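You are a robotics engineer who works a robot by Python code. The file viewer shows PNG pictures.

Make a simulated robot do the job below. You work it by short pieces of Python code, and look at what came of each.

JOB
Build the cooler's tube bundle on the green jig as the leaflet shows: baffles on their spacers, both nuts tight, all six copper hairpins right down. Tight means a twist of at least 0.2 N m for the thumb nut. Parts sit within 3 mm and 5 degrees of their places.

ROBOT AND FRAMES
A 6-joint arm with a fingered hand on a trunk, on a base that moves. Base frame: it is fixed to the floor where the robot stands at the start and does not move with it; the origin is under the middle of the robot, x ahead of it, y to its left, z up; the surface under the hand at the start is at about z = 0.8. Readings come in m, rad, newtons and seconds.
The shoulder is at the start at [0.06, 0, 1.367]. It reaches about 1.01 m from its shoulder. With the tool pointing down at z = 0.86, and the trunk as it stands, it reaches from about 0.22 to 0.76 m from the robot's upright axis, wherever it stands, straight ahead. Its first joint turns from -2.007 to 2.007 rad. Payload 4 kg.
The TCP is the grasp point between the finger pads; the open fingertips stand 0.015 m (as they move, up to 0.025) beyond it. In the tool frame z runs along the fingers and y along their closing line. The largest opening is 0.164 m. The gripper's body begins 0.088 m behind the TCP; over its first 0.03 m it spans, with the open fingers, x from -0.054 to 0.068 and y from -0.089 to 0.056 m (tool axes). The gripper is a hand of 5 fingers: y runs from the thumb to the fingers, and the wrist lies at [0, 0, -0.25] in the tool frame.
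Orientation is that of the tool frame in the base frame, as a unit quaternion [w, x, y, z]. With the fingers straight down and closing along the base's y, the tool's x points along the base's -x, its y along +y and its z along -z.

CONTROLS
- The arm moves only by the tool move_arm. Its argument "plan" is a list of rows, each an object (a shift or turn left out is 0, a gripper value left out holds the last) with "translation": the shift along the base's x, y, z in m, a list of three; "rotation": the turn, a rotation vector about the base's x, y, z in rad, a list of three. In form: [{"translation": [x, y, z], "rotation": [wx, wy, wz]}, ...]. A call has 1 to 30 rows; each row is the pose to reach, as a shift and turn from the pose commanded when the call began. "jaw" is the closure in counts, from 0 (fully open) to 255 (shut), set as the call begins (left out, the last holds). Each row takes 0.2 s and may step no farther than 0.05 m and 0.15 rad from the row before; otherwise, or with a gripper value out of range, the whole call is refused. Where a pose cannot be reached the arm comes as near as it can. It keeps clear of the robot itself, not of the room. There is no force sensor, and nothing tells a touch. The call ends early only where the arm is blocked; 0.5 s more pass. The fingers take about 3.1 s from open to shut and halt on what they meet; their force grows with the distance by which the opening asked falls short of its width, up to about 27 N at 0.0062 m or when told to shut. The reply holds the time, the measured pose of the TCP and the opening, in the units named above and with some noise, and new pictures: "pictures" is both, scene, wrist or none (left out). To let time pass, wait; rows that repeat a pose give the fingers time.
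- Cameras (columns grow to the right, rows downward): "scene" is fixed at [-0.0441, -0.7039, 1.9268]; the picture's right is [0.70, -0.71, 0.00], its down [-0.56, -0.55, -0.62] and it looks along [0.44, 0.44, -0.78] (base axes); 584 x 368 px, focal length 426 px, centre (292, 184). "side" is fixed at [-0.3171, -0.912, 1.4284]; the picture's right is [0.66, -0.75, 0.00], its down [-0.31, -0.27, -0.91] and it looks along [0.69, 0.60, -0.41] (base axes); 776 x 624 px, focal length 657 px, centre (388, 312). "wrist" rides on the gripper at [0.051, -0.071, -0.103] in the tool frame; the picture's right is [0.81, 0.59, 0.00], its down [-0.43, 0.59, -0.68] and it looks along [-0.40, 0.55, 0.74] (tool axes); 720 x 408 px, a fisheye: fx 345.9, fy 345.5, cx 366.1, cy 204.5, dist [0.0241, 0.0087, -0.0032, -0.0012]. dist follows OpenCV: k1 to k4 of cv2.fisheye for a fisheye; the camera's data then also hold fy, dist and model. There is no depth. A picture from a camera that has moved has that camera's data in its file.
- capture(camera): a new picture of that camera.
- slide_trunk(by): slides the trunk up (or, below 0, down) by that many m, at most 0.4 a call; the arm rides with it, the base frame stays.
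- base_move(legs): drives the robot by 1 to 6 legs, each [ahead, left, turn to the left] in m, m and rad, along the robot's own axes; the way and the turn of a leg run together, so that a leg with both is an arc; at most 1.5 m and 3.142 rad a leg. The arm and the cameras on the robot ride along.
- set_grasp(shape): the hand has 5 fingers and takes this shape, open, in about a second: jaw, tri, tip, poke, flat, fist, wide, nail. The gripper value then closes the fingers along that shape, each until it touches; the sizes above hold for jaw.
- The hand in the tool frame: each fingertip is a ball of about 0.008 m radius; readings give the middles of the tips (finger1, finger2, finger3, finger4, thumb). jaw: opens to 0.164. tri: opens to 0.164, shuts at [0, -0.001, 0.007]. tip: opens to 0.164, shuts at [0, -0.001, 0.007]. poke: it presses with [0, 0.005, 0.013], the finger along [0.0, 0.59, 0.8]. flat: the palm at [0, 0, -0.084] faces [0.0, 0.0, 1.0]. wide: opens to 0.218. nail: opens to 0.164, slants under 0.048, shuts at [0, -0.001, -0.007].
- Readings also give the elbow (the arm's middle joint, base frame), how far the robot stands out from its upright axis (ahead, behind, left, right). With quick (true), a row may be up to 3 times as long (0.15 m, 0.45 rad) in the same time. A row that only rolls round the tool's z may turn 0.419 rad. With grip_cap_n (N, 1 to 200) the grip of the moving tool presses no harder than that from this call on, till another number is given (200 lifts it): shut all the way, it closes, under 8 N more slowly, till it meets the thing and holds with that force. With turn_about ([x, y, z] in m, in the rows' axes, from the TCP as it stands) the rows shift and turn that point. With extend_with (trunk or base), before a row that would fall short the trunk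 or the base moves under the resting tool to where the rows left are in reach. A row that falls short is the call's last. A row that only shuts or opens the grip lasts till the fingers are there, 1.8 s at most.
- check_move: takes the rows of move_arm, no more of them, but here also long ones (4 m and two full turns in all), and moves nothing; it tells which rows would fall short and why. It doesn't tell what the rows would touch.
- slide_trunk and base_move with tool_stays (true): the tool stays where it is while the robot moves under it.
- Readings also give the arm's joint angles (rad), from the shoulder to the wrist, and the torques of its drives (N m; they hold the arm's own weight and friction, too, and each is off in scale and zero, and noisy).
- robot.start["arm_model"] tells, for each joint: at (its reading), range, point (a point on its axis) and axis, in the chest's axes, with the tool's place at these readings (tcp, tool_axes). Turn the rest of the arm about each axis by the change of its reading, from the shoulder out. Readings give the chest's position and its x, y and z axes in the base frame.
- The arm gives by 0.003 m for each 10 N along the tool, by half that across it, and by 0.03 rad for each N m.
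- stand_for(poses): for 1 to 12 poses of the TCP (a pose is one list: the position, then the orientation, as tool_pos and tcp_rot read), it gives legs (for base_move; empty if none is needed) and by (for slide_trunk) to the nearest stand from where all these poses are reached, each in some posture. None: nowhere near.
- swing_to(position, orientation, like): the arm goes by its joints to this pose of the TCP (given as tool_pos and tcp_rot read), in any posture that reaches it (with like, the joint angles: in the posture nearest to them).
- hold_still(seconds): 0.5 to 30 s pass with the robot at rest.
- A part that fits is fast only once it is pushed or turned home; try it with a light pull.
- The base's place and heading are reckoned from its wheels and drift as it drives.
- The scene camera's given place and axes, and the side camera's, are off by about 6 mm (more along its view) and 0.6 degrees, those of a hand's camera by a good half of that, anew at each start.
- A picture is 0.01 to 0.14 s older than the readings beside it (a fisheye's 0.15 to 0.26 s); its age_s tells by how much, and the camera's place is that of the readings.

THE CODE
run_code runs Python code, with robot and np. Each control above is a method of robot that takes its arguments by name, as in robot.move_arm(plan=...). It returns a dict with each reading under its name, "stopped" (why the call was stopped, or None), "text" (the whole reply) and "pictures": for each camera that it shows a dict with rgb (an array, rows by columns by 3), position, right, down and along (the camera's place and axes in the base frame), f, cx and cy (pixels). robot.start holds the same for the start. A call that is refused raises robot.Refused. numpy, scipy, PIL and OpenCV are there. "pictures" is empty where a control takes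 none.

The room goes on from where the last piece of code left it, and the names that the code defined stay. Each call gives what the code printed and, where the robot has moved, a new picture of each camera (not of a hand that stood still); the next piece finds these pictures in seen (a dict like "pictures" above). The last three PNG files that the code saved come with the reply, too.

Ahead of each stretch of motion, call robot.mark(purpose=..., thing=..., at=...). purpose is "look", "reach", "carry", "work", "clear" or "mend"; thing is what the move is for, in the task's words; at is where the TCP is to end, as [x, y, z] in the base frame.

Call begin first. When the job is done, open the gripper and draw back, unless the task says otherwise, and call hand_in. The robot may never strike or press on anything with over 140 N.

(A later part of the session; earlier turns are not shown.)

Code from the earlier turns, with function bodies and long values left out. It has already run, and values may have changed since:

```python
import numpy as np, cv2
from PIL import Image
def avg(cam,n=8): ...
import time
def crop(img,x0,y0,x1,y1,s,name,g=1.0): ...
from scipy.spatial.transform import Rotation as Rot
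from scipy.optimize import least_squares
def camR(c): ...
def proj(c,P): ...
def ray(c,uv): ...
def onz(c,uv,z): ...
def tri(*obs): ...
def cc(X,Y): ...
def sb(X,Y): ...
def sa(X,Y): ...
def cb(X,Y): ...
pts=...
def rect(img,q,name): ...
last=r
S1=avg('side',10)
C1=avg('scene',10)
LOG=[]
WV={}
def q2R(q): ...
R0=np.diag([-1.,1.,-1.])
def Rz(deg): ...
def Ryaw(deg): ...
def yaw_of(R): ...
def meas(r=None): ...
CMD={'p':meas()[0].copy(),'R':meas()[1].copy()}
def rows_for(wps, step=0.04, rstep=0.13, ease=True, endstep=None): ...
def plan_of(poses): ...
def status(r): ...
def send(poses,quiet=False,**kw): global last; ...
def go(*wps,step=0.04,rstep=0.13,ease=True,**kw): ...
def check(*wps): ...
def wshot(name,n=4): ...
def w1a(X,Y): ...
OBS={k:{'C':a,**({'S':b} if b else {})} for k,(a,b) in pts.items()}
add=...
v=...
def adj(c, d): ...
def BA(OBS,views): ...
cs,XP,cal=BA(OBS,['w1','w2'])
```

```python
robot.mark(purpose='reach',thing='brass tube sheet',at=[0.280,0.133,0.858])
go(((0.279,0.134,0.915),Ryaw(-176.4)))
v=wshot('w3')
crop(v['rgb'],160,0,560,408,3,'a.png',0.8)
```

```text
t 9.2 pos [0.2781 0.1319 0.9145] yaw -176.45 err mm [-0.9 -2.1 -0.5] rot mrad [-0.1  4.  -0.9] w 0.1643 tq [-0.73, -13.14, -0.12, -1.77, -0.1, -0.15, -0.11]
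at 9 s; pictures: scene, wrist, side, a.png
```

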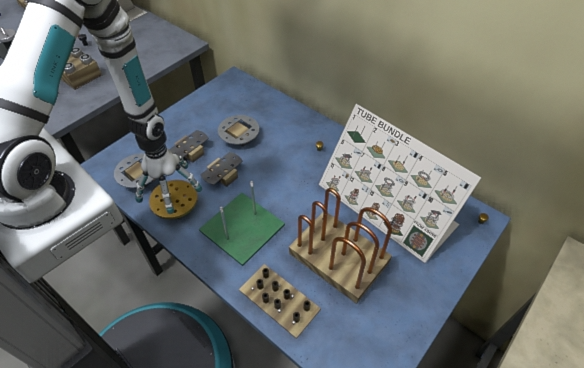

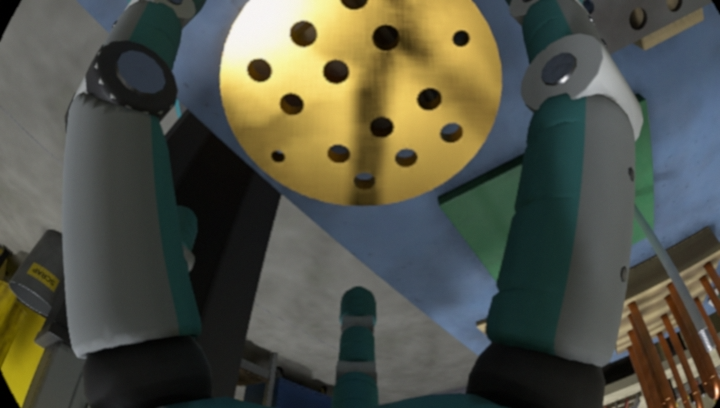

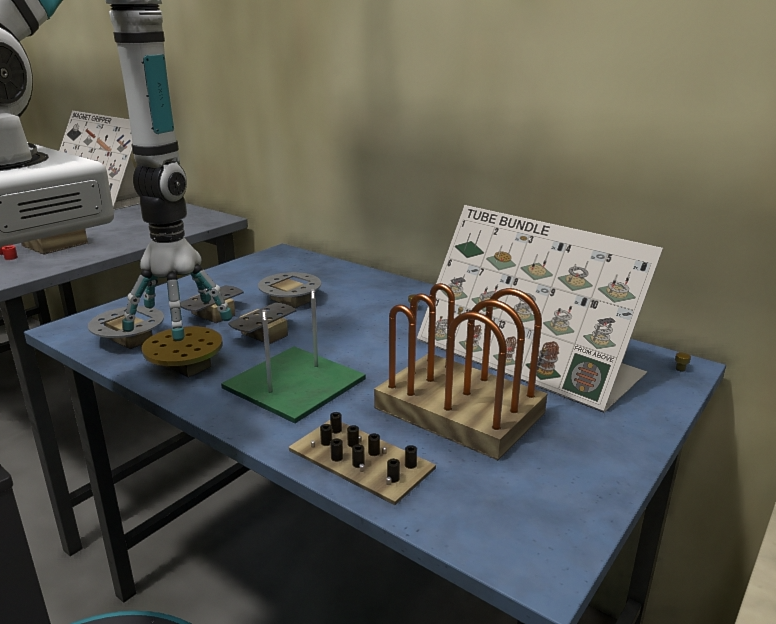

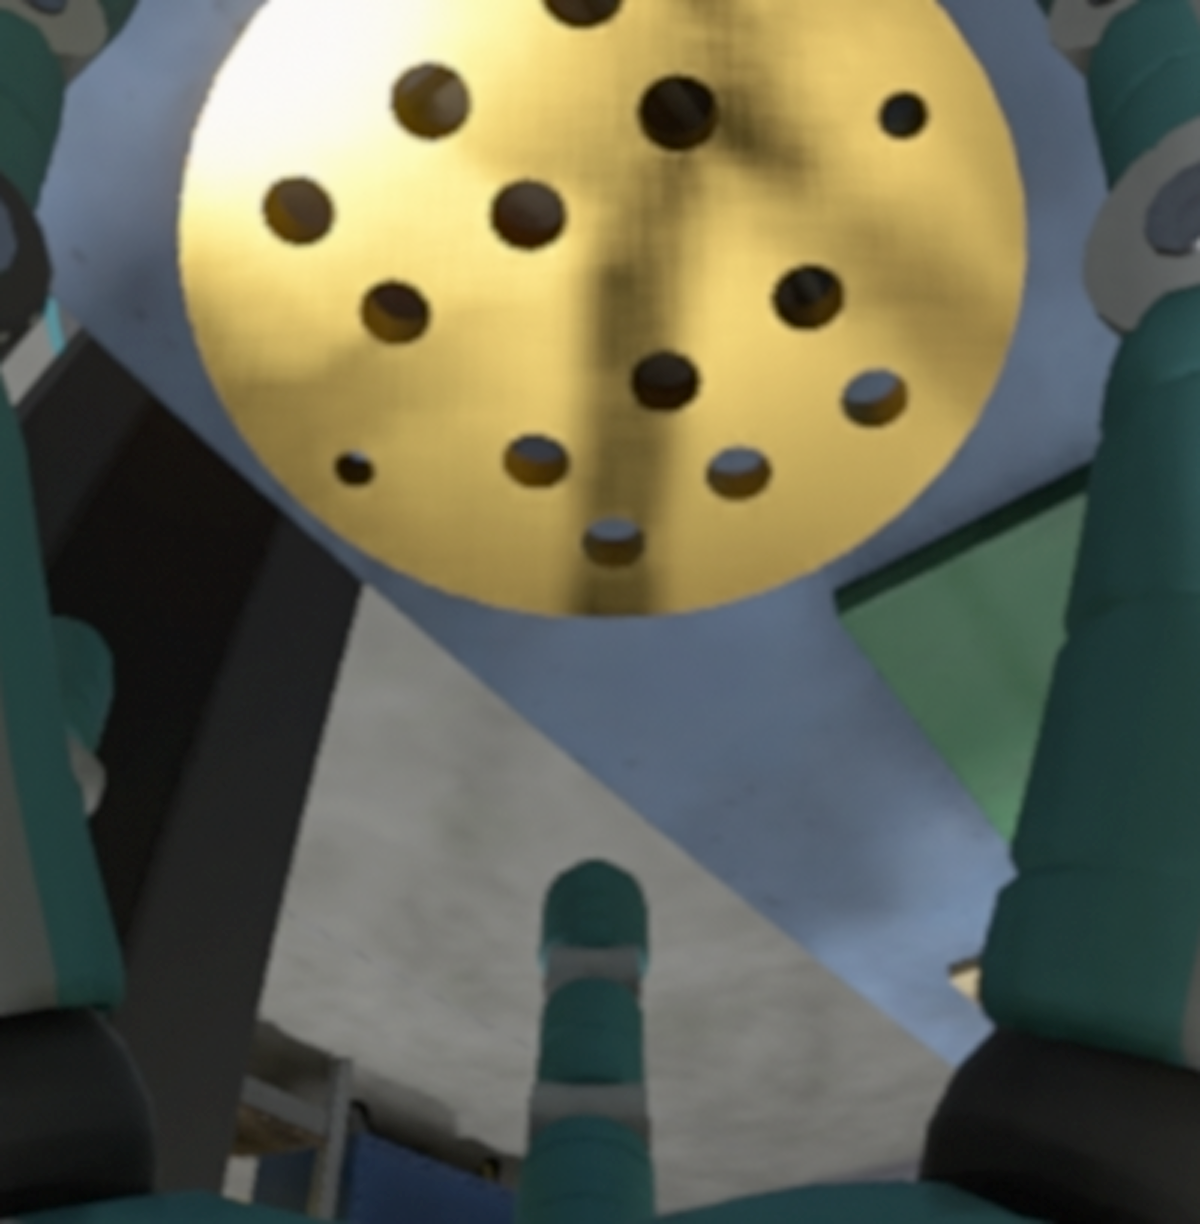

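```python
from scipy.ndimage import map_coordinates, gaussian_filter
def sample(img,uv):
    return np.stack([map_coordinates(img[...,k],[uv[...,1]-0.5,uv[...,0]-0.5],order=1,mode='nearest') for k in range(3)],-1)
def upimg(c):
    if '_up' not in c: c['_up']=cv2.resize(c['rgbf'],None,fx=3,fy=3,interpolation=cv2.INTER_CUBIC)
    return c['_up']
def find_edges(c,uv,nrm,w=2.5,thr=6,pol=0):
    s=np.arange(-w-0.75,w+0.76,0.125); tg=np.stack([-nrm[:,1],nrm[:,0]],-1)
    prof=0
    for a in (-0.5,0,0.5): prof=prof+sample(upimg(c),3*(uv[:,None,:]+s[None,:,None]*nrm[:,None,:]+a*tg[:,None,:]))/3
    d=prof[:,10:]-prof[:,:-10]; sm=s[5:-5]; g=np.linalg.norm(d,axis=-1)/1.25
    if pol: g=g*(np.sign(d.sum(-1))==pol)
    i=np.argmax(g*np.exp(-0.5*(sm/(1.5*w))**2),1); n=np.arange(len(uv))
    ok=(i>1)&(i<len(sm)-2)&(g[n,i]>thr)
    near=(np.abs(np.arange(len(sm))[None]-i[:,None])<=8)
    wt=np.clip(g-0.7*g[n,i][:,None],0,None)*near; off=(wt*sm).sum(1)/np.maximum(wt.sum(1),1e-9)
    H,W=c['rgb'].shape[:2]; ok&=(uv[:,0]>3)&(uv[:,0]<W-3)&(uv[:,1]>3)&(uv[:,1]<H-3)
    if c.get('mask') is not None:
        ok&=~c['mask'][np.clip(uv[:,1].astype(int),0,H-1),np.clip(uv[:,0].astype(int),0,W-1)]
    return uv+off[:,None]*nrm,ok
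# curves return points and a point a bit further along
def circ(cx,cy,r,n=16,a0=0,a1=360,z=0):
    a=np.radians(a0+(a1-a0)*(np.arange(n)+.5)/n)
    f=lambda a:np.stack([cx+r*np.cos(a),cy+r*np.sin(a),z+0*a],-1)
    return f(a),f(a+0.01)
def line(A,B,n=12):
    A=np.array(A,float);B=np.array(B,float);t=((np.arange(n)+.5)/n)[:,None]
    return A+(B-A)*t,A+(B-A)*(t+0.01)
def cat(L): return np.concatenate([l[0] for l in L]),np.concatenate([l[1] for l in L])
def poseR(p): # x,y,z,yaw(rad)[,tx,ty]
    R=Rot.from_euler('z',p[3]).as_matrix()
    if len(p)>4: R=Rot.from_rotvec([p[4],p[5],0]).as_matrix()@R
    return R
def place(p,cv): R=poseR(p); return cv[0]@R.T+p[:3],cv[1]@R.T+p[:3]
def cylsil(c,A,B,r,n=12,sides=(1,-1)):
    A=np.array(A,float);B=np.array(B,float);s=np.cross(B-A,(A+B)/2-c['position']);s/=np.linalg.norm(s)
    D=np.linalg.norm(np.cross((B-A)/np.linalg.norm(B-A),(A+B)/2-c['position'])); r=r/np.sqrt(1-(r/D)**2)
    return cat([line(A+k*r*s,B+k*r*s,n) for k in sides])
def holes(kind,d,dr=0):
    # d: rod half pitch,row pitch,inner,outer,rod hole r,tube hole r,R
    L=[circ(s*d[0],0,d[4]+dr,12) for s in (1,-1)]
    ys={'sheet':(d[2],d[3]),'ring':(d[3],),'strip':(d[2],)}[kind]
    L+=[circ(i*d[1],s*y,d[5]+dr,16) for i in (-1,0,1) for y in ys for s in (1,-1)]
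    return cat(L)
def rim(kind,d,dr=0):
    if kind=='strip': return cat([circ(0,0,d[6]-dr,12,-22,22),circ(0,0,d[6]-dr,12,158,202)]+[line((a*.036,s*(d[7]-dr),0),(a*.064,s*(d[7]-dr),0),6) for a in (1,-1) for s in (1,-1)])
    return circ(0,0,d[6]-dr,72)
class Fit:
    def __init__(s): s.par={}; s.sig={}; s.mu={}; s.items=[]; s.extra=[]
    def add(s,k,v,sig=None,mu=None):
        s.par[k]=np.array(v,float).ravel().copy(); s.sig[k]=np.broadcast_to(np.array(1e3 if sig is None else sig,float),s.par[k].shape).copy(); s.mu[k]=s.par[k].copy() if mu is None else np.broadcast_to(np.array(mu,float),s.par[k].shape).copy()
    def item(s,name,camf,curvef,w=1.0,pol=0): s.items.append((name,camf,curvef,w,pol))
    def measure(s,win,thr=6):
        s.M=[]
        for name,camf,cf,w,pol in s.items:
            c=camf(s.par); a,b=cf(s.par,c); uv=proj(c,a); t=proj(c,b)-uv; t/=np.linalg.norm(t,axis=1)[:,None]; n=np.stack([-t[:,1],t[:,0]],-1)
            m,ok=find_edges(c,uv,n,win,thr,pol); s.M.append((m,n,ok))
    def res(s,par):
        out=[]; cache={}
        for (name,camf,cf,w,pol),(m,n,ok) in zip(s.items,s.M):
            if camf not in cache: cache[camf]=camf(par)
            c=cache[camf]; out.append(((proj(c,cf(par,c)[0])-m)*n).sum(1)[ok])
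        return out
    def solve(s,wins=(3,2,1.5),thr=6,verbose=True,free=None):
        keys=free or list(s.par); ix=np.cumsum([0]+[len(s.par[k]) for k in keys])
        def unp(x):
            p=dict(s.par); p.update({k:x[ix[i]:ix[i+1]] for i,k in enumerate(keys)}); return p
        sg=np.concatenate([s.sig[k] for k in keys]); mu=np.concatenate([s.mu[k] for k in keys])
        for win in wins:
            s.measure(win,thr); x=np.concatenate([s.par[k] for k in keys])
            W0=np.concatenate([np.full(m[2].sum(),it[3]) for it,m in zip(s.items,s.M)])
            F=lambda x:np.concatenate(s.res(unp(x)))
            E=lambda x:np.concatenate([np.zeros(0)]+[np.ravel(e(unp(x))) for e in s.extra])
            r0=F(x); e0=E(x); J=np.stack([(F(x+1e-6*np.eye(len(x))[i])-r0)/1e-6 for i in range(len(x))],1)
            Je=np.stack([(E(x+1e-6*np.eye(len(x))[i])-e0)/1e-6 for i in range(len(x))],1)
            dx=np.zeros(len(x))
            for it in range(12):
                r=r0+J@dx; k=max(0.25,win/2*0.6**it); w=W0/0.4/np.sqrt(1+(r/k)**2)
                H=(J*w[:,None]).T@(J*w[:,None])+np.diag(1/sg**2)+Je.T@Je
                dx=np.linalg.solve(H,-(J*w[:,None]).T@(r0*w)-(x-mu)/sg**2-Je.T@e0)
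            s.par=unp(x+dx)
        sd=np.sqrt(np.diag(np.linalg.inv(H))); s.sd={k:sd[ix[i]:ix[i+1]] for i,k in enumerate(keys)}
        if verbose:
            print(' '.join('%s:%d/%d,%.2f'%(it[0],len(r),len(m[2]),np.median(np.abs(r)) if len(r) else -1) for it,r,m in zip(s.items,s.res(s.par),s.M)))
            for k in keys: print(k,np.round(s.par[k]*1e3,2),'+-',np.round(s.sd[k]*1e3,2))
        return s.par
    def draw(s,camf,box,sc,name,g=0.8):
        c=camf(s.par); x0,y0,x1,y1=box
        im=cv2.resize(c['rgbf'][y0:y1,x0:x1],None,fx=sc,fy=sc,interpolation=cv2.INTER_CUBIC); im=np.ascontiguousarray((255*(np.clip(im,0,255)/255)**g).astype(np.uint8))
        for (nm,cf0,cf,w,pol),(m,n,ok) in zip(s.items,s.M):
            if cf0 is not camf: continue
            for p,o in zip(proj(c,cf(s.par,c)[0]),ok): cv2.circle(im,(int((p[0]-x0)*sc),int((p[1]-y0)*sc)),1,(255,0,0) if o else (0,0,255),-1)
        Image.fromarray(im).save(name)
# finger mask for the open hand
mk=np.zeros((408,720),np.uint8)
for poly in ([(125,0),(210,0),(184,40),(180,115),(172,130),(178,200),(202,210),(204,330),(220,408),(55,408),(58,120),(85,50)],[(505,0),(600,0),(650,130),(640,408),(465,408),(484,330),(490,270),(510,200),(524,120),(517,60)],[(335,282),(380,282),(384,408),(328,408)]):
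    cv2.fillPoly(mk,[np.int32(poly)],1)
MASK_OPEN=mk>0
for k in ('w0','w1','w2','w3'): WV[k]['mask']=MASK_OPEN; upimg(WV[k])
upimg(S1);upimg(C1)
G=Fit()
G.add('C',cal[0:6],[.01]*3+[.008]*3,0);G.add('S',cal[6:12],[.01]*3+[.008]*3,0);G.add('W',cal[12:18],[.006]*3+[.003]*3,0)
CF={'C':lambda p:adj(C1,p['C']),'S':lambda p:adj(S1,p['S'])}
def addview(F,v):
    F.add('n'+v,np.zeros(6),[.001]*3+[.0005]*3); F.add('dr'+v,[0],0.0003)
    CF[v]=lambda p,v=v:adj(adj(WV[v],p['n'+v]),p['W'])
for v in ('w1','w2','w3'): addview(G,v)
G.add('drS',[0],0.0005);G.add('drC',[0],0.0005)
G.add('d',[0.06,0.03,0.02,0.045,0.0035,0.006,0.075,0.033],0.002)
G.add('ds',[0.0035,0.006],0.002)
def pp(a,b,z): m=(XP[a]+XP[b])/2; return [m[0],m[1],z,np.arctan2(*(XP[b]-XP[a])[[1,0]])]
G.add('sheet',pp('sheet_a','sheet_b',0.855));G.add('strip1',pp('strip1_a','strip1_b',0.848));G.add('strip2',pp('strip2_a','strip2_b',0.848));G.add('ring2',pp('ring2_a','ring2_b',0.848))
G.add('ring1',[0.3272-0.0599,0.3252-0.004,0.848,0.065]);G.add('jig',pp('rodA_b','rodB_b',0.815));G.add('jd',[0.094,0.003,0.06],0.002)
def dd(p,kind):
    d=p['d'].copy()
    if kind=='sheet': d[4:6]=p['ds']
    return d
def addplate(F,v,o,w=1.0):
    kind=o.rstrip('12')
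    F.item(v+o+'h',CF[v],lambda p,c:place(p[o],holes(kind,dd(p,kind),p['dr'+v][0])),w)
    F.item(v+o+'r',CF[v],lambda p,c:place(p[o],rim(kind,dd(p,kind),p['dr'+v][0]) if (kind=='strip' or v[0]=='w') else circ(0,0,p['d'][6]-p['dr'+v][0],36,-40,140)),w)
def jigedges(p,c,which=(0,1,2,3)):
    h=p['jd'][0]; Q=[(h,h,0),(-h,h,0),(-h,-h,0),(h,-h,0)]
    return place(p['jig'],cat([line(Q[i],Q[(i+1)%4],20) for i in which]))
def rodpos(p,s): return p['jig'][:3]+poseR(p['jig'])@np.array([s*p['jd'][2],0,0])
def rods(p,c,z0=0.005,z1=0.13,ss=(-1,1)): return cat([cylsil(c,rodpos(p,s)+[0,0,z0],rodpos(p,s)+[0,0,z1],p['jd'][1],20) for s in ss])
for v,os_ in {'w1':['sheet','ring1','ring2','strip1','strip2'],'w2':['sheet','ring2'],'w3':['sheet'],'S':['sheet','ring1','ring2','strip1','strip2'],'C':['sheet','ring1','ring2','strip1','strip2']}.items():
    for o in os_: addplate(G,v,o,1.0 if v[0]=='w' else 0.6)
for v in ('w1','w2','w3','S','C'):
    G.item(v+'jig',CF[v],jigedges); G.item(v+'rods',CF[v],rods)
t=time.time(); G.solve((3,2,1.5)); print(time.time()-t)
G.draw(CF['w3'],(160,0,720,408),2.5,'a.png'); G.draw(CF['S'],(70,260,380,430),4.5,'b.png'); G.draw(CF['w2'],(280,0,720,408),3,'c.png')
```

```text
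w1sheeth:216/216,0.10 w1sheetr:72/72,0.14 w1ring1h:103/120,0.12 w1ring1r:51/72,0.09 w1ring2h:115/120,0.29 w1ring2r:72/72,0.17 w1strip1h:105/120,0.43 w1strip1r:48/48,0.19 w1strip2h:109/120,0.43 w1strip2r:45/48,0.17 w2sheeth:216/216,0.11 w2sheetr:63/72,0.13 w2ring2h:99/120,0.16 w2ring2r:43/72,0.15 w3sheeth:203/216,0.07 w3sheetr:54/72,0.11 Ssheeth:214/216,0.08 Ssheetr:36/36,0.15 Sring1h:117/120,0.12 Sring1r:35/36,0.07 Sring2h:111/120,0.10 Sring2r:33/36,0.11 Sstrip1h:115/120,0.45 Sstrip1r:41/48,0.28 Sstrip2h:116/120,0.22 Sstrip2r:45/48,0.22 Csheeth:212/216,0.13 Csheetr:36/36,0.39 Cring1h:113/120,0.16 Cring1r:36/36,0.07 Cring2h:117/120,0.23 Cring2r:34/36,0.13 Cstrip1h:90/120,0.48 Cstrip1r:48/48,0.20 Cstrip2h:106/120,0.49 Cstrip2r:48/48,0.14 w1jig:37/80,0.08 w1rods:11/80,0.23 w2jig:77/80,0.16 w2rods:65/80,0.26 w3jig:39/80,0.17 w3rods:27/80,0.18 Sjig:77/80,0.07 Srods:80/80,0.12 Cjig:79/80,0.09 Crods:78/80,0.30
C [14.71  2.14  7.67  3.54 -0.87  8.04] +- [1.77 2.42 2.75 3.27 3.12 3.7 ]
S [ 0.1   2.2  -4.37  0.62 -5.64  3.85] +- [0.96 3.04 1.57 3.85 2.83 3.45]
W [ 0.81  1.13 -6.04  4.01  3.53  2.95] +- [0.8  2.33 2.5  0.58 1.9  2.  ]
nw1 [-0.92  0.79 -0.02  0.11  0.66 -0.34] +- [0.76 0.74 0.69 0.46 0.44 0.44]
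drw1 [-0.09] +- [0.16]
nw2 [ 1.31 -1.23 -0.46 -0.24 -0.96  0.42] +- [0.73 0.68 0.64 0.35 0.35 0.32]
drw2 [0.08] +- [0.15]
nw3 [-0.36  0.48  0.31  0.24  0.39  0.  ] +- [0.79 0.73 0.7  0.45 0.45 0.41]
drw3 [0.19] +- [0.15]
drS [-0.08] +- [0.17]
drC [-0.29] +- [0.19]
d [59.78 29.92 19.88 44.75  3.79  6.3  74.83 32.41] +- [0.17 0.08 0.06 0.12 0.18 0.16 0.25 0.2 ]
ds [3.67 6.04] +- [0.16 0.16]
sheet [282.16 134.76 855.52  67.12] +- [0.53 0.56 2.87 3.35]
strip1 [472.2  127.67 849.57  67.8 ] +- [0.9  1.05 2.9  4.25]
strip2 [460.85 296.75 849.59  68.93] +- [0.96 1.07 2.91 3.89]
ring2 [635.66 228.57 849.77  68.76] +- [1.29 1.56 2.92 3.77]
ring1 [269.33 323.85 849.59  68.48] +- [0.73 0.67 2.9  3.62]
jig [376.52 -78.65 816.9   68.32] +- [1.05 1.   2.91 3.4 ]
jd [94.6   3.93 60.  ] +- [0.25 0.05 0.17]
2.6817562580108643
at 9 s; pictures: a.png, b.png, c.png
```

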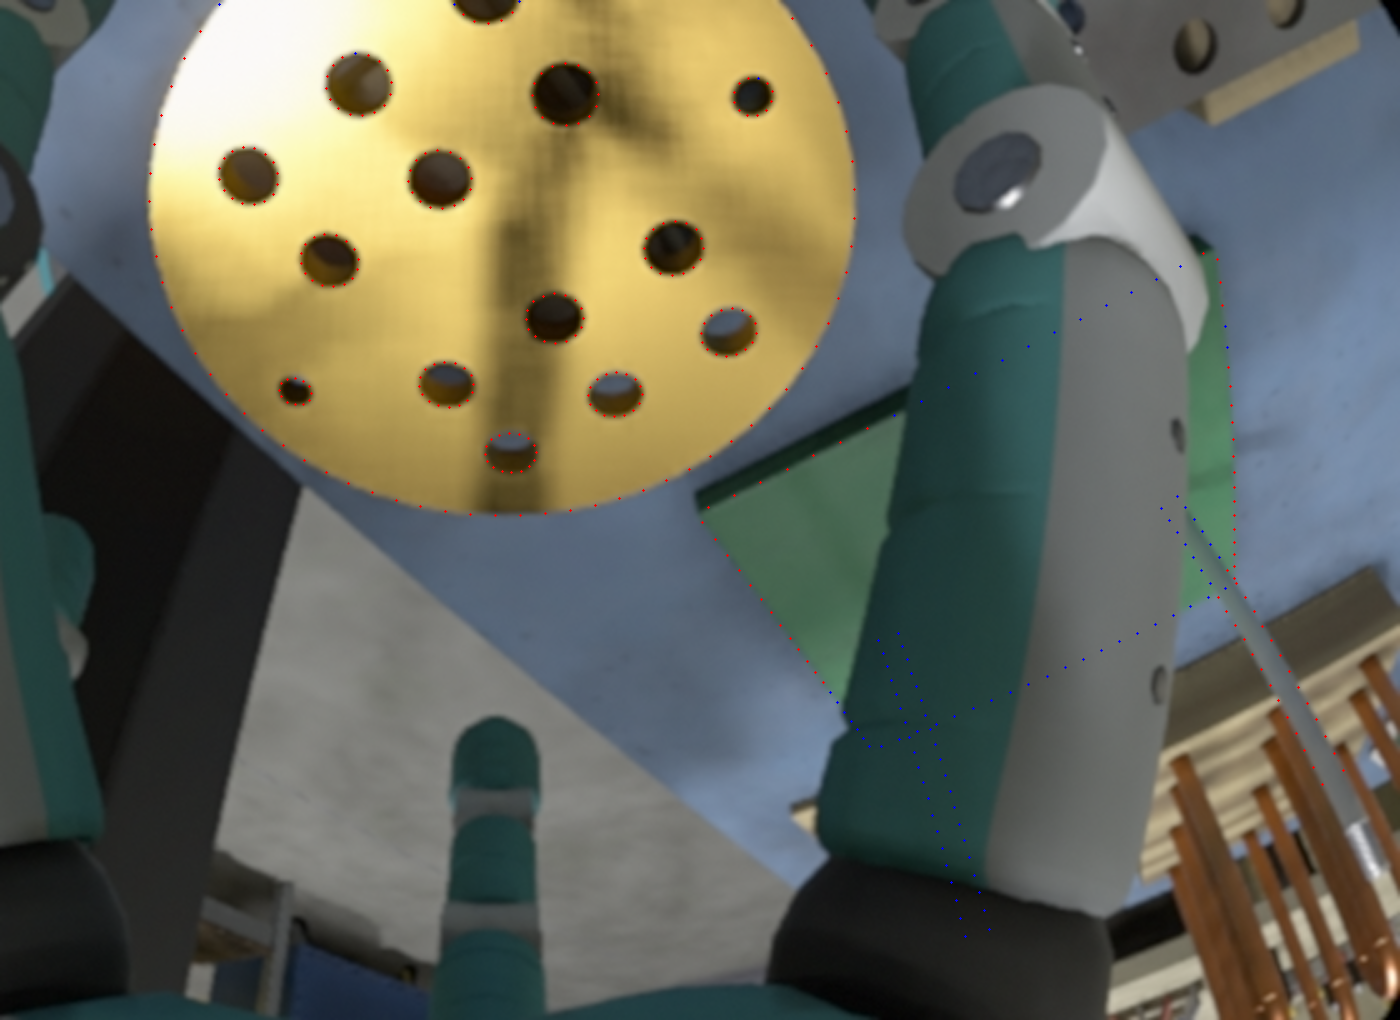

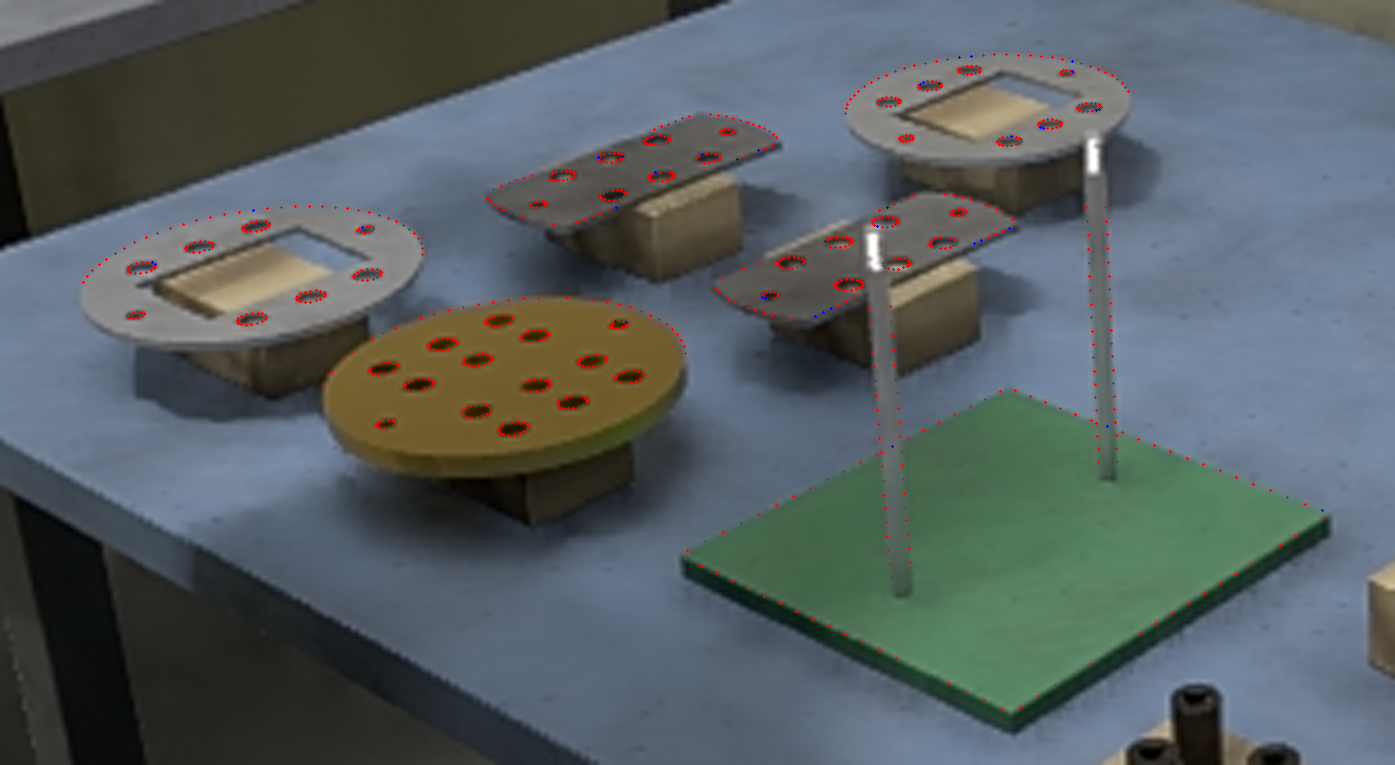

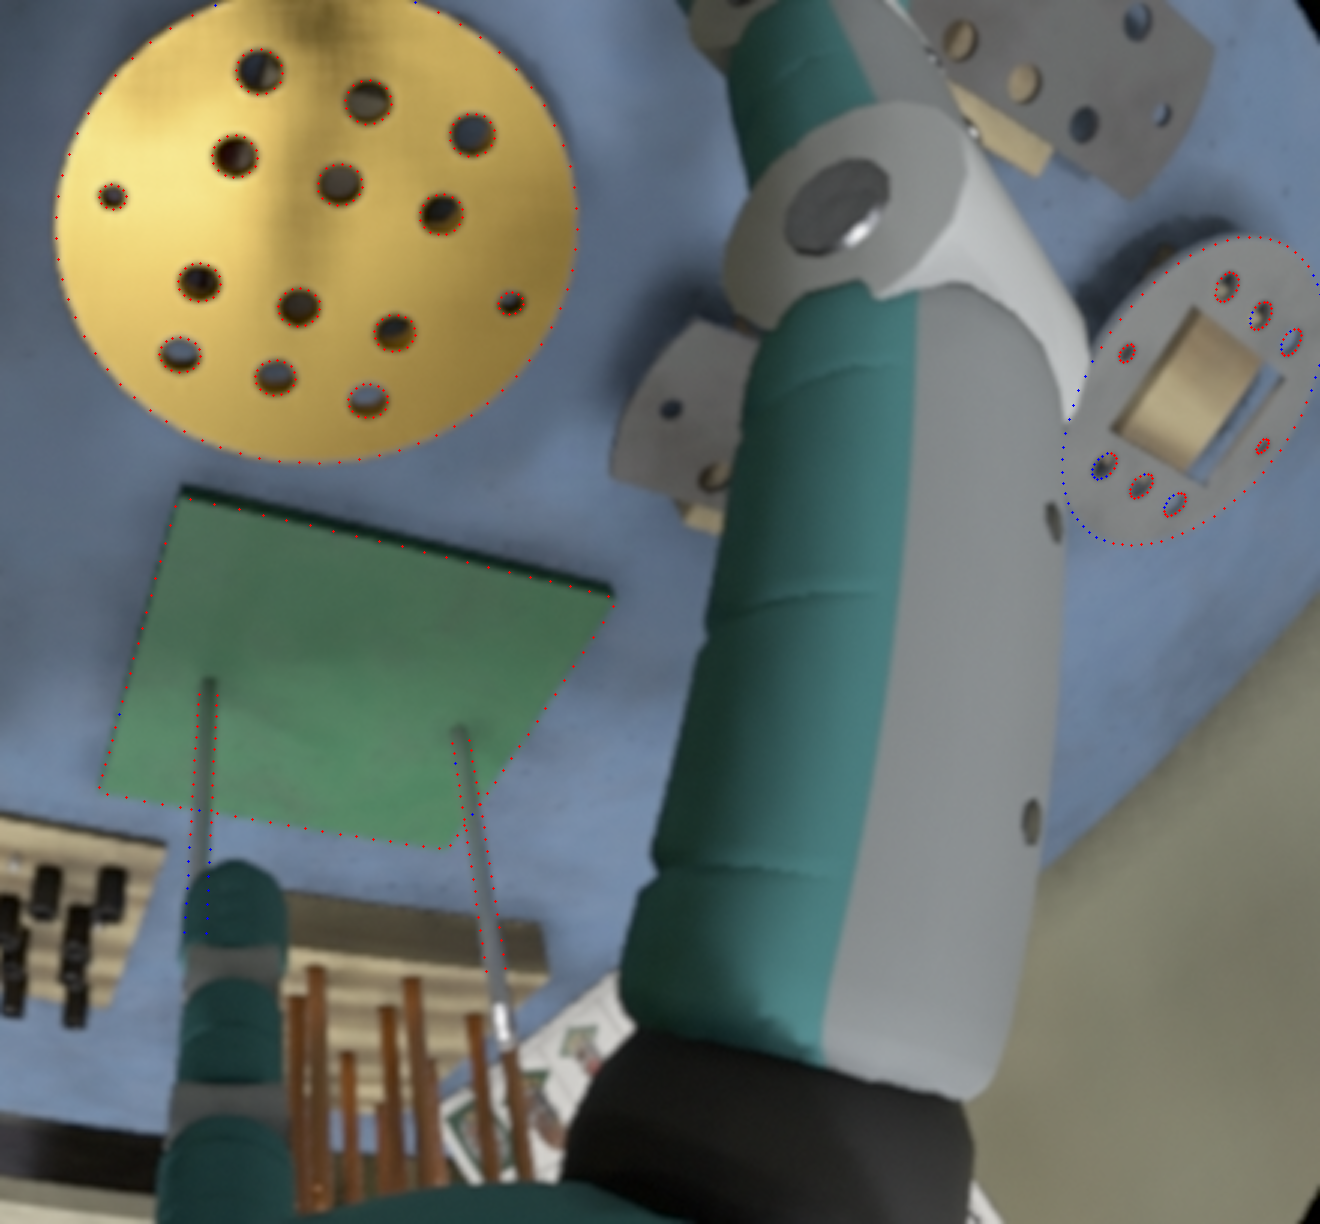

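```python
S3=avg('side',8); C3=avg('scene',6)
def show(c,box,sc,name,curves=(),g=0.8):
    x0,y0,x1,y1=box
    im=cv2.resize(c['rgbf'][y0:y1,x0:x1],None,fx=sc,fy=sc,interpolation=cv2.INTER_CUBIC); im=np.ascontiguousarray((255*(np.clip(im,0,255)/255)**g).astype(np.uint8))
    cols=[(255,0,0),(0,255,0),(0,128,255),(255,255,0),(255,0,255),(0,255,255)]
    for i,P in enumerate(curves):
        for p in proj(c,np.atleast_2d(P)): cv2.circle(im,(int((p[0]-x0)*sc),int((p[1]-y0)*sc)),1,cols[i%6],-1)
    if name: Image.fromarray(im).save(name)
    return im
def ballsil(c,X,r,n=24):
    d=X-c['position']; D=np.linalg.norm(d); d=d/D; a=np.cross(d,[0,0,1.]); a/=np.linalg.norm(a); b=np.cross(d,a)
    t=np.linspace(0,2*np.pi,n,endpoint=False)[:,None]; return X+r*(a*np.cos(t)+b*np.sin(t))
def tipsW(r=None):
    r=r or last; p,R=meas(r); return np.array(r['fingertips'])@R.T+p
def Sc(s): return adj(s,G.par['S'])
def Cc(s): return adj(s,G.par['C'])
def Wc(s): return adj(s,G.par['W'])
T=tipsW()
c=Sc(S3); show(c,(115,280,245,350),10,'a.png',[ballsil(c,t,0.008) for t in T],0.6)
c=Wc(WV['w3']); a=show(c,(320,270,400,350),8,None,[ballsil(c,t,0.008,40) for t in T],0.6); b=show(c,(150,190,230,270),8,None,[ballsil(c,t,0.008,40) for t in T],0.6)
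Image.fromarray(np.hstack([a,b])).save('b.png')
c=CF['S'](G.par); a=show(c,(255,300,280,340),20,None,[rodpos(G.par,-1)+[0,0,z] for z in (0.13,0.14,0.15,0.16)]); b=show(c,(300,280,325,320),20,None,[rodpos(G.par,1)+[0,0,z] for z in (0.13,0.14,0.15,0.16)])
c=CF['w3'](G.par); d=show(c,(670,290,720,370),10,None,[rodpos(G.par,1)+[0,0,z] for z in (0.13,0.14,0.15,0.16)])
Image.fromarray(np.hstack([a,b,d])).save('c.png')
```

```text
at 9 s; pictures: a.png, b.png, c.png
```

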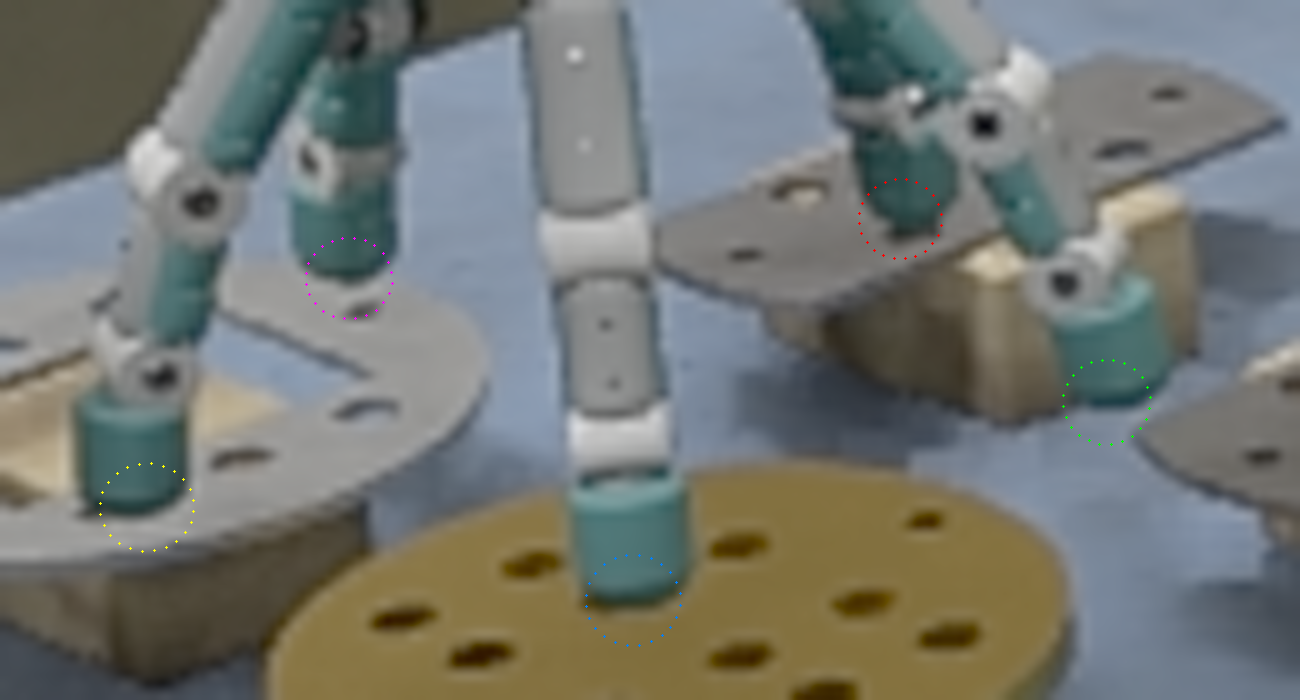

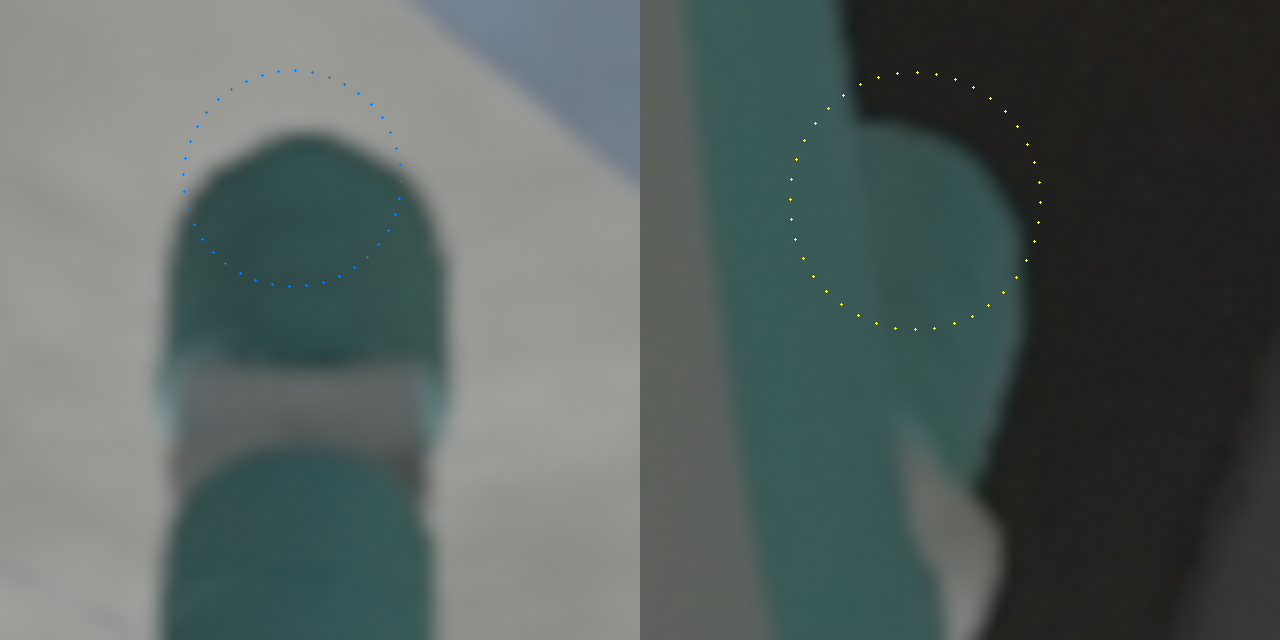

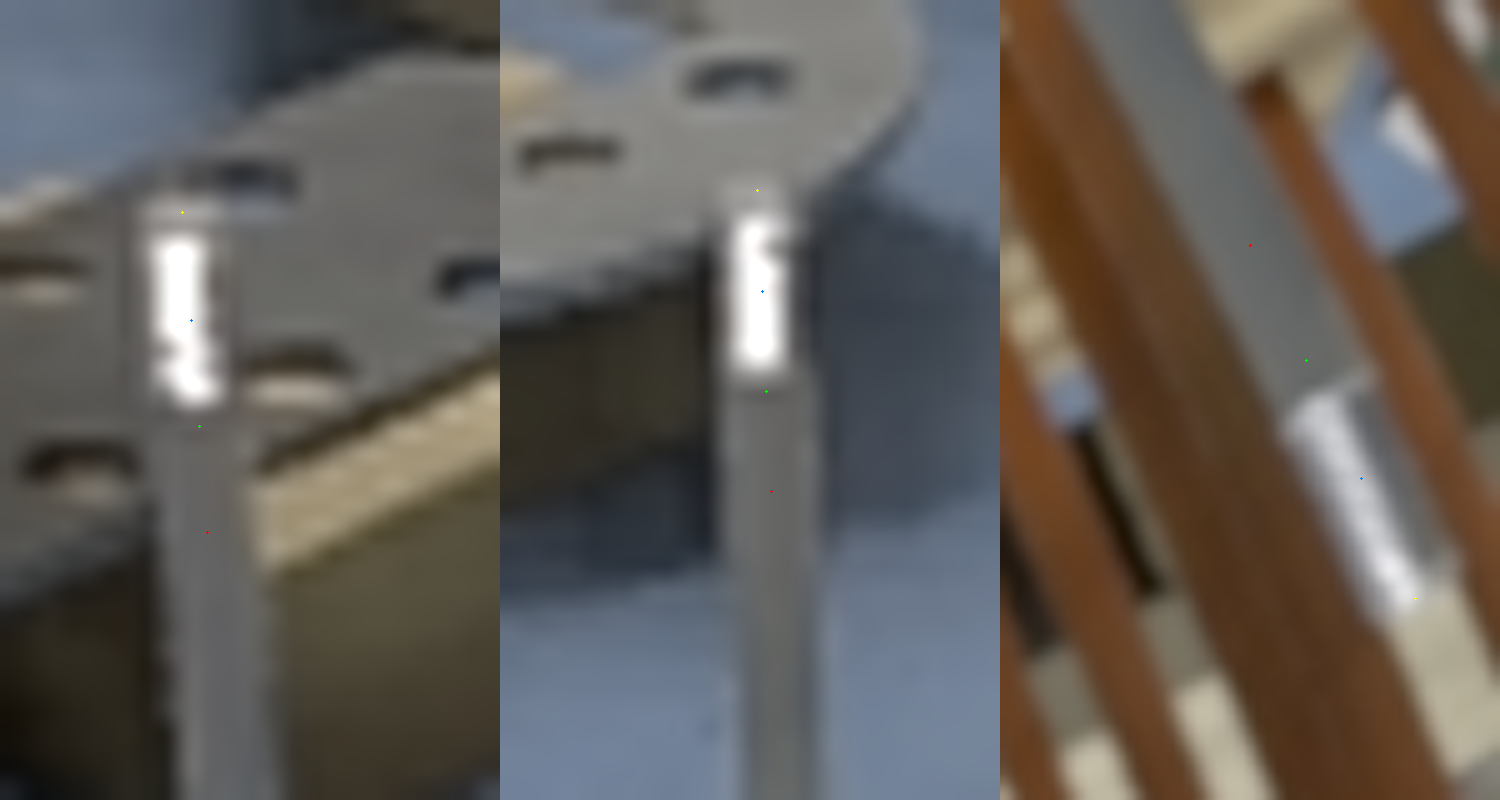

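```python
ZT=np.array([0,-0.68,0.74]); ZT/=np.linalg.norm(ZT)
G.extra=[lambda p:(p['W'][3:6]@ZT-0.0051)/0.0003]
G.sig['W'][3:6]=[.004,.004,.006]
G.sig['d'][[0,1,2,3]]=0.00005; G.mu['d'][[0,1,2,3]]=[.06,.03,.02,.045]; G.mu['jd'][2]=0.06; G.sig['jd'][2]=0.0001
G.add('th',[0.008,0.003,0.010],0.003)
G.item('Ssheetlow',CF['S'],lambda p,c:place(p['sheet'],circ(0,0,p['d'][6],30,170,285,-p['th'][0])),0.6)
G.item('Sringlow',CF['S'],lambda p,c:place(p['ring1'],circ(0,0,p['d'][6],30,170,260,-p['th'][1])),0.6)
G.item('Sjiglow',CF['S'],lambda p,c:place(p['jig'],cat([line((-p['jd'][0],p['jd'][0],-p['th'][2]),(-p['jd'][0],-p['jd'][0],-p['th'][2]),20),line((-p['jd'][0],-p['jd'][0],-p['th'][2]),(p['jd'][0],-p['jd'][0],-p['th'][2]),20)])),0.6)
G.solve((2,1.5,1.2))
print(rodpos(G.par,-1),rodpos(G.par,1))
p,R=meas()
c=Sc(S3)
cur=[np.array([[s*0.06,0,z] for z in np.linspace(-0.144,0.015,40)])@R.T+p for s in (1,-1)]+[circ(0,0,0.054,60,z=-0.1)[0]@R.T+p]
a=show(c,(115,215,245,350),6,None,cur,0.7)
c=Cc(C3); b=show(c,(120,135,210,225),9,None,cur,0.7)
Image.fromarray(np.hstack([a,b])).save('a.png')
```

```text
w1sheeth:216/216,0.10 w1sheetr:72/72,0.13 w1ring1h:103/120,0.11 w1ring1r:51/72,0.09 w1ring2h:113/120,0.29 w1ring2r:72/72,0.17 w1strip1h:99/120,0.39 w1strip1r:48/48,0.21 w1strip2h:98/120,0.36 w1strip2r:45/48,0.17 w2sheeth:216/216,0.11 w2sheetr:63/72,0.15 w2ring2h:104/120,0.17 w2ring2r:43/72,0.15 w3sheeth:205/216,0.11 w3sheetr:54/72,0.12 Ssheeth:216/216,0.08 Ssheetr:36/36,0.16 Sring1h:120/120,0.11 Sring1r:36/36,0.07 Sring2h:120/120,0.11 Sring2r:36/36,0.14 Sstrip1h:104/120,0.30 Sstrip1r:34/48,0.13 Sstrip2h:117/120,0.18 Sstrip2r:40/48,0.23 Csheeth:212/216,0.14 Csheetr:36/36,0.40 Cring1h:115/120,0.15 Cring1r:36/36,0.08 Cring2h:116/120,0.21 Cring2r:36/36,0.13 Cstrip1h:103/120,0.37 Cstrip1r:48/48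,0.19 Cstrip2h:106/120,0.42 Cstrip2r:48/48,0.14 w1jig:38/80,0.07 w1rods:12/80,0.22 w2jig:75/80,0.16 w2rods:65/80,0.23 w3jig:39/80,0.16 w3rods:27/80,0.22 Sjig:78/80,0.07 Srods:80/80,0.14 Cjig:78/80,0.07 Crods:73/80,0.31 Ssheetlow:30/30,0.09 Sringlow:30/30,0.11 Sjiglow:40/40,0.07
C [14.44  3.08  7.82  3.76  2.58  8.73] +- [1.73 2.42 2.76 3.14 2.75 2.03]
S [-0.38  2.64 -4.64  1.61 -0.78  2.67] +- [0.92 3.05 1.56 3.71 1.48 2.01]
W [ 1.26  0.49 -6.01  4.56 -0.09  6.81] +- [0.8  2.34 2.51 0.53 0.46 0.44]
nw1 [-1.12  0.77  0.01  0.12  0.88 -0.6 ] +- [0.76 0.74 0.68 0.46 0.42 0.4 ]
drw1 [-0.12] +- [0.15]
nw2 [ 1.23 -1.32 -0.63 -0.34 -0.88  0.39] +- [0.73 0.68 0.64 0.34 0.35 0.32]
drw2 [0.04] +- [0.15]
nw3 [-0.07  0.56  0.45  0.29  0.04  0.21] +- [0.78 0.73 0.7  0.45 0.4  0.39]
drw3 [0.21] +- [0.15]
drS [-0.07] +- [0.17]
drC [-0.28] +- [0.18]
d [60.   30.01 19.97 44.94  3.85  6.36 75.09 32.49] +- [0.04 0.03 0.03 0.03 0.18 0.16 0.16 0.19]
ds [3.74 6.1 ] +- [0.16 0.15]
sheet [282.53 134.54 849.16  66.96] +- [0.47 0.56 0.47 3.36]
strip1 [473.15 127.37 843.21  67.19] +- [0.56 1.06 0.54 4.24]
strip2 [461.92 297.04 843.11  68.72] +- [0.69 1.03 0.57 3.89]
ring2 [637.28 228.56 843.23  68.54] +- [0.66 1.56 0.59 3.78]
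ring1 [269.78 324.33 843.01  67.97] +- [0.7  0.55 0.53 3.63]
jig [377.13 -79.47 810.51  67.7 ] +- [0.94 0.83 0.53 3.41]
jd [94.81  3.93 60.1 ] +- [0.11 0.05 0.07]
th [ 9.95  0.04 10.15] +- [0.34 0.38 0.3 ]
[ 0.3172 -0.0835  0.8105] [ 0.4371 -0.0754  0.8105]
at 9 s; pictures: a.png
```

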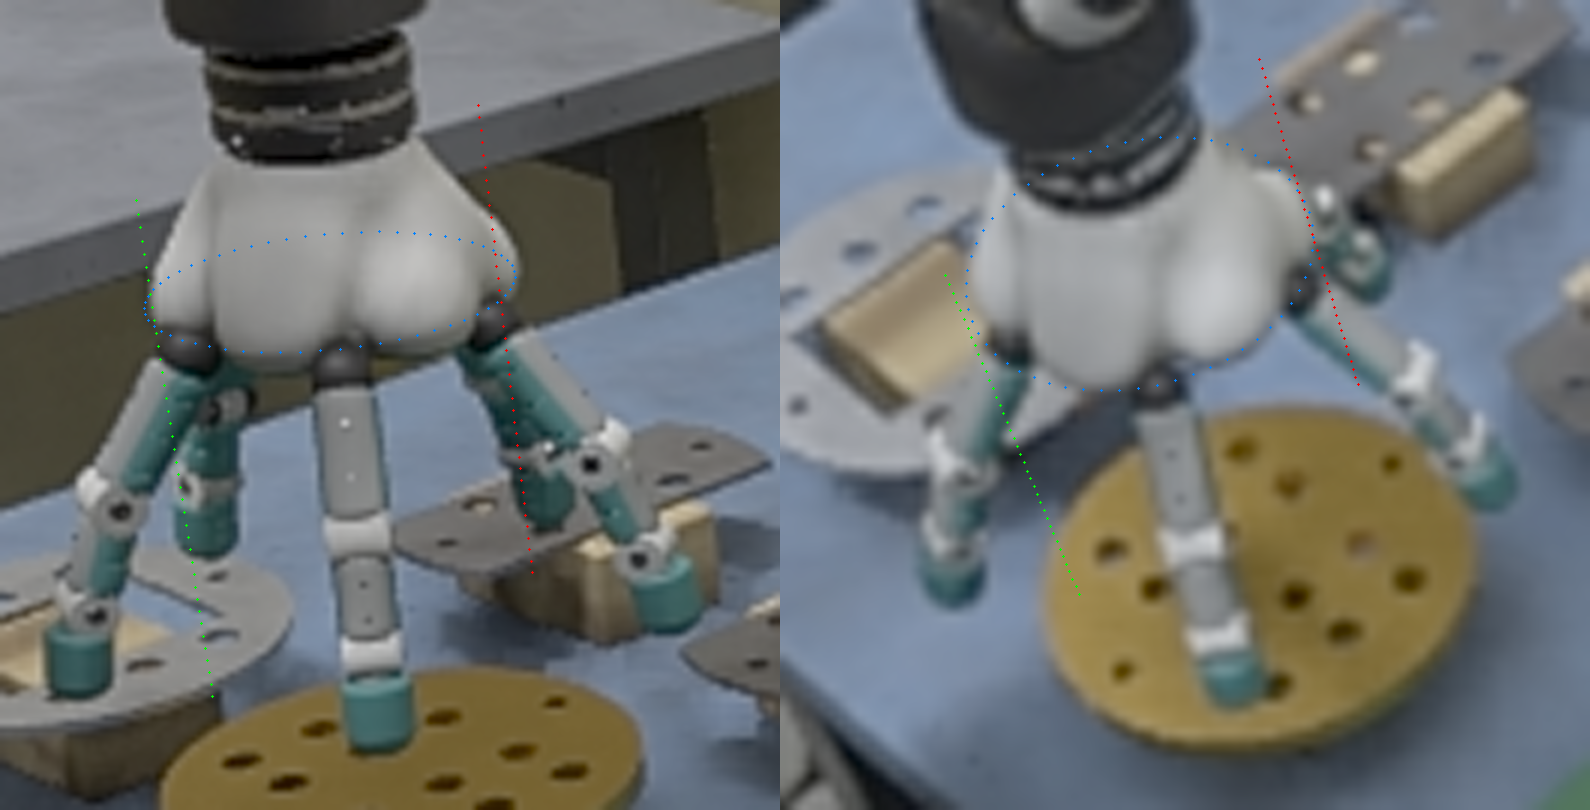

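```python
def rebase(dp,dr=(0,0,0)):
    CMD['p']=CMD['p']+np.array(dp)*1e-3; CMD['R']=Rot.from_rotvec(np.array(dr)*1e-3).as_matrix()@CMD['R']
rebase((-0.3,-1.7,-0.7),(1.0,3.0,0))
YP=3.87-180
go(((0.2825,0.1345,0.8495),Ryaw(YP)),step=0.025)
wshot('w4')
def grip(jaw,cap=None,n=1):
    kw={'jaw':int(jaw)}
    if cap: kw['grip_cap_n']=cap
    r=send([(CMD['p'].copy(),CMD['R'].copy())]*n,**kw)
    T=np.array(r['fingertips']); print('tips',T.tolist(),'radii',np.round(np.hypot(T[:,0],T[:,1]),4)); return r
c=Wc(WV['w4']); show(c,(100,0,620,408),2.5,'a.png',[place(G.par['sheet'],holes('sheet',dd(G.par,'sheet')))[0],place(G.par['sheet'],rim('sheet',G.par['d']))[0]])
```

```text
t 10.3 pos [0.2829 0.1353 0.8501] yaw -176.22 err mm [0.4 0.8 0.6] rot mrad [ 2.   0.1 -1.5] w 0.1643 tq [-0.63, -13.74, -0.67, 0.04, 0.02, -0.12, -0.08]
at 10 s; pictures: scene, wrist, side, a.png
```

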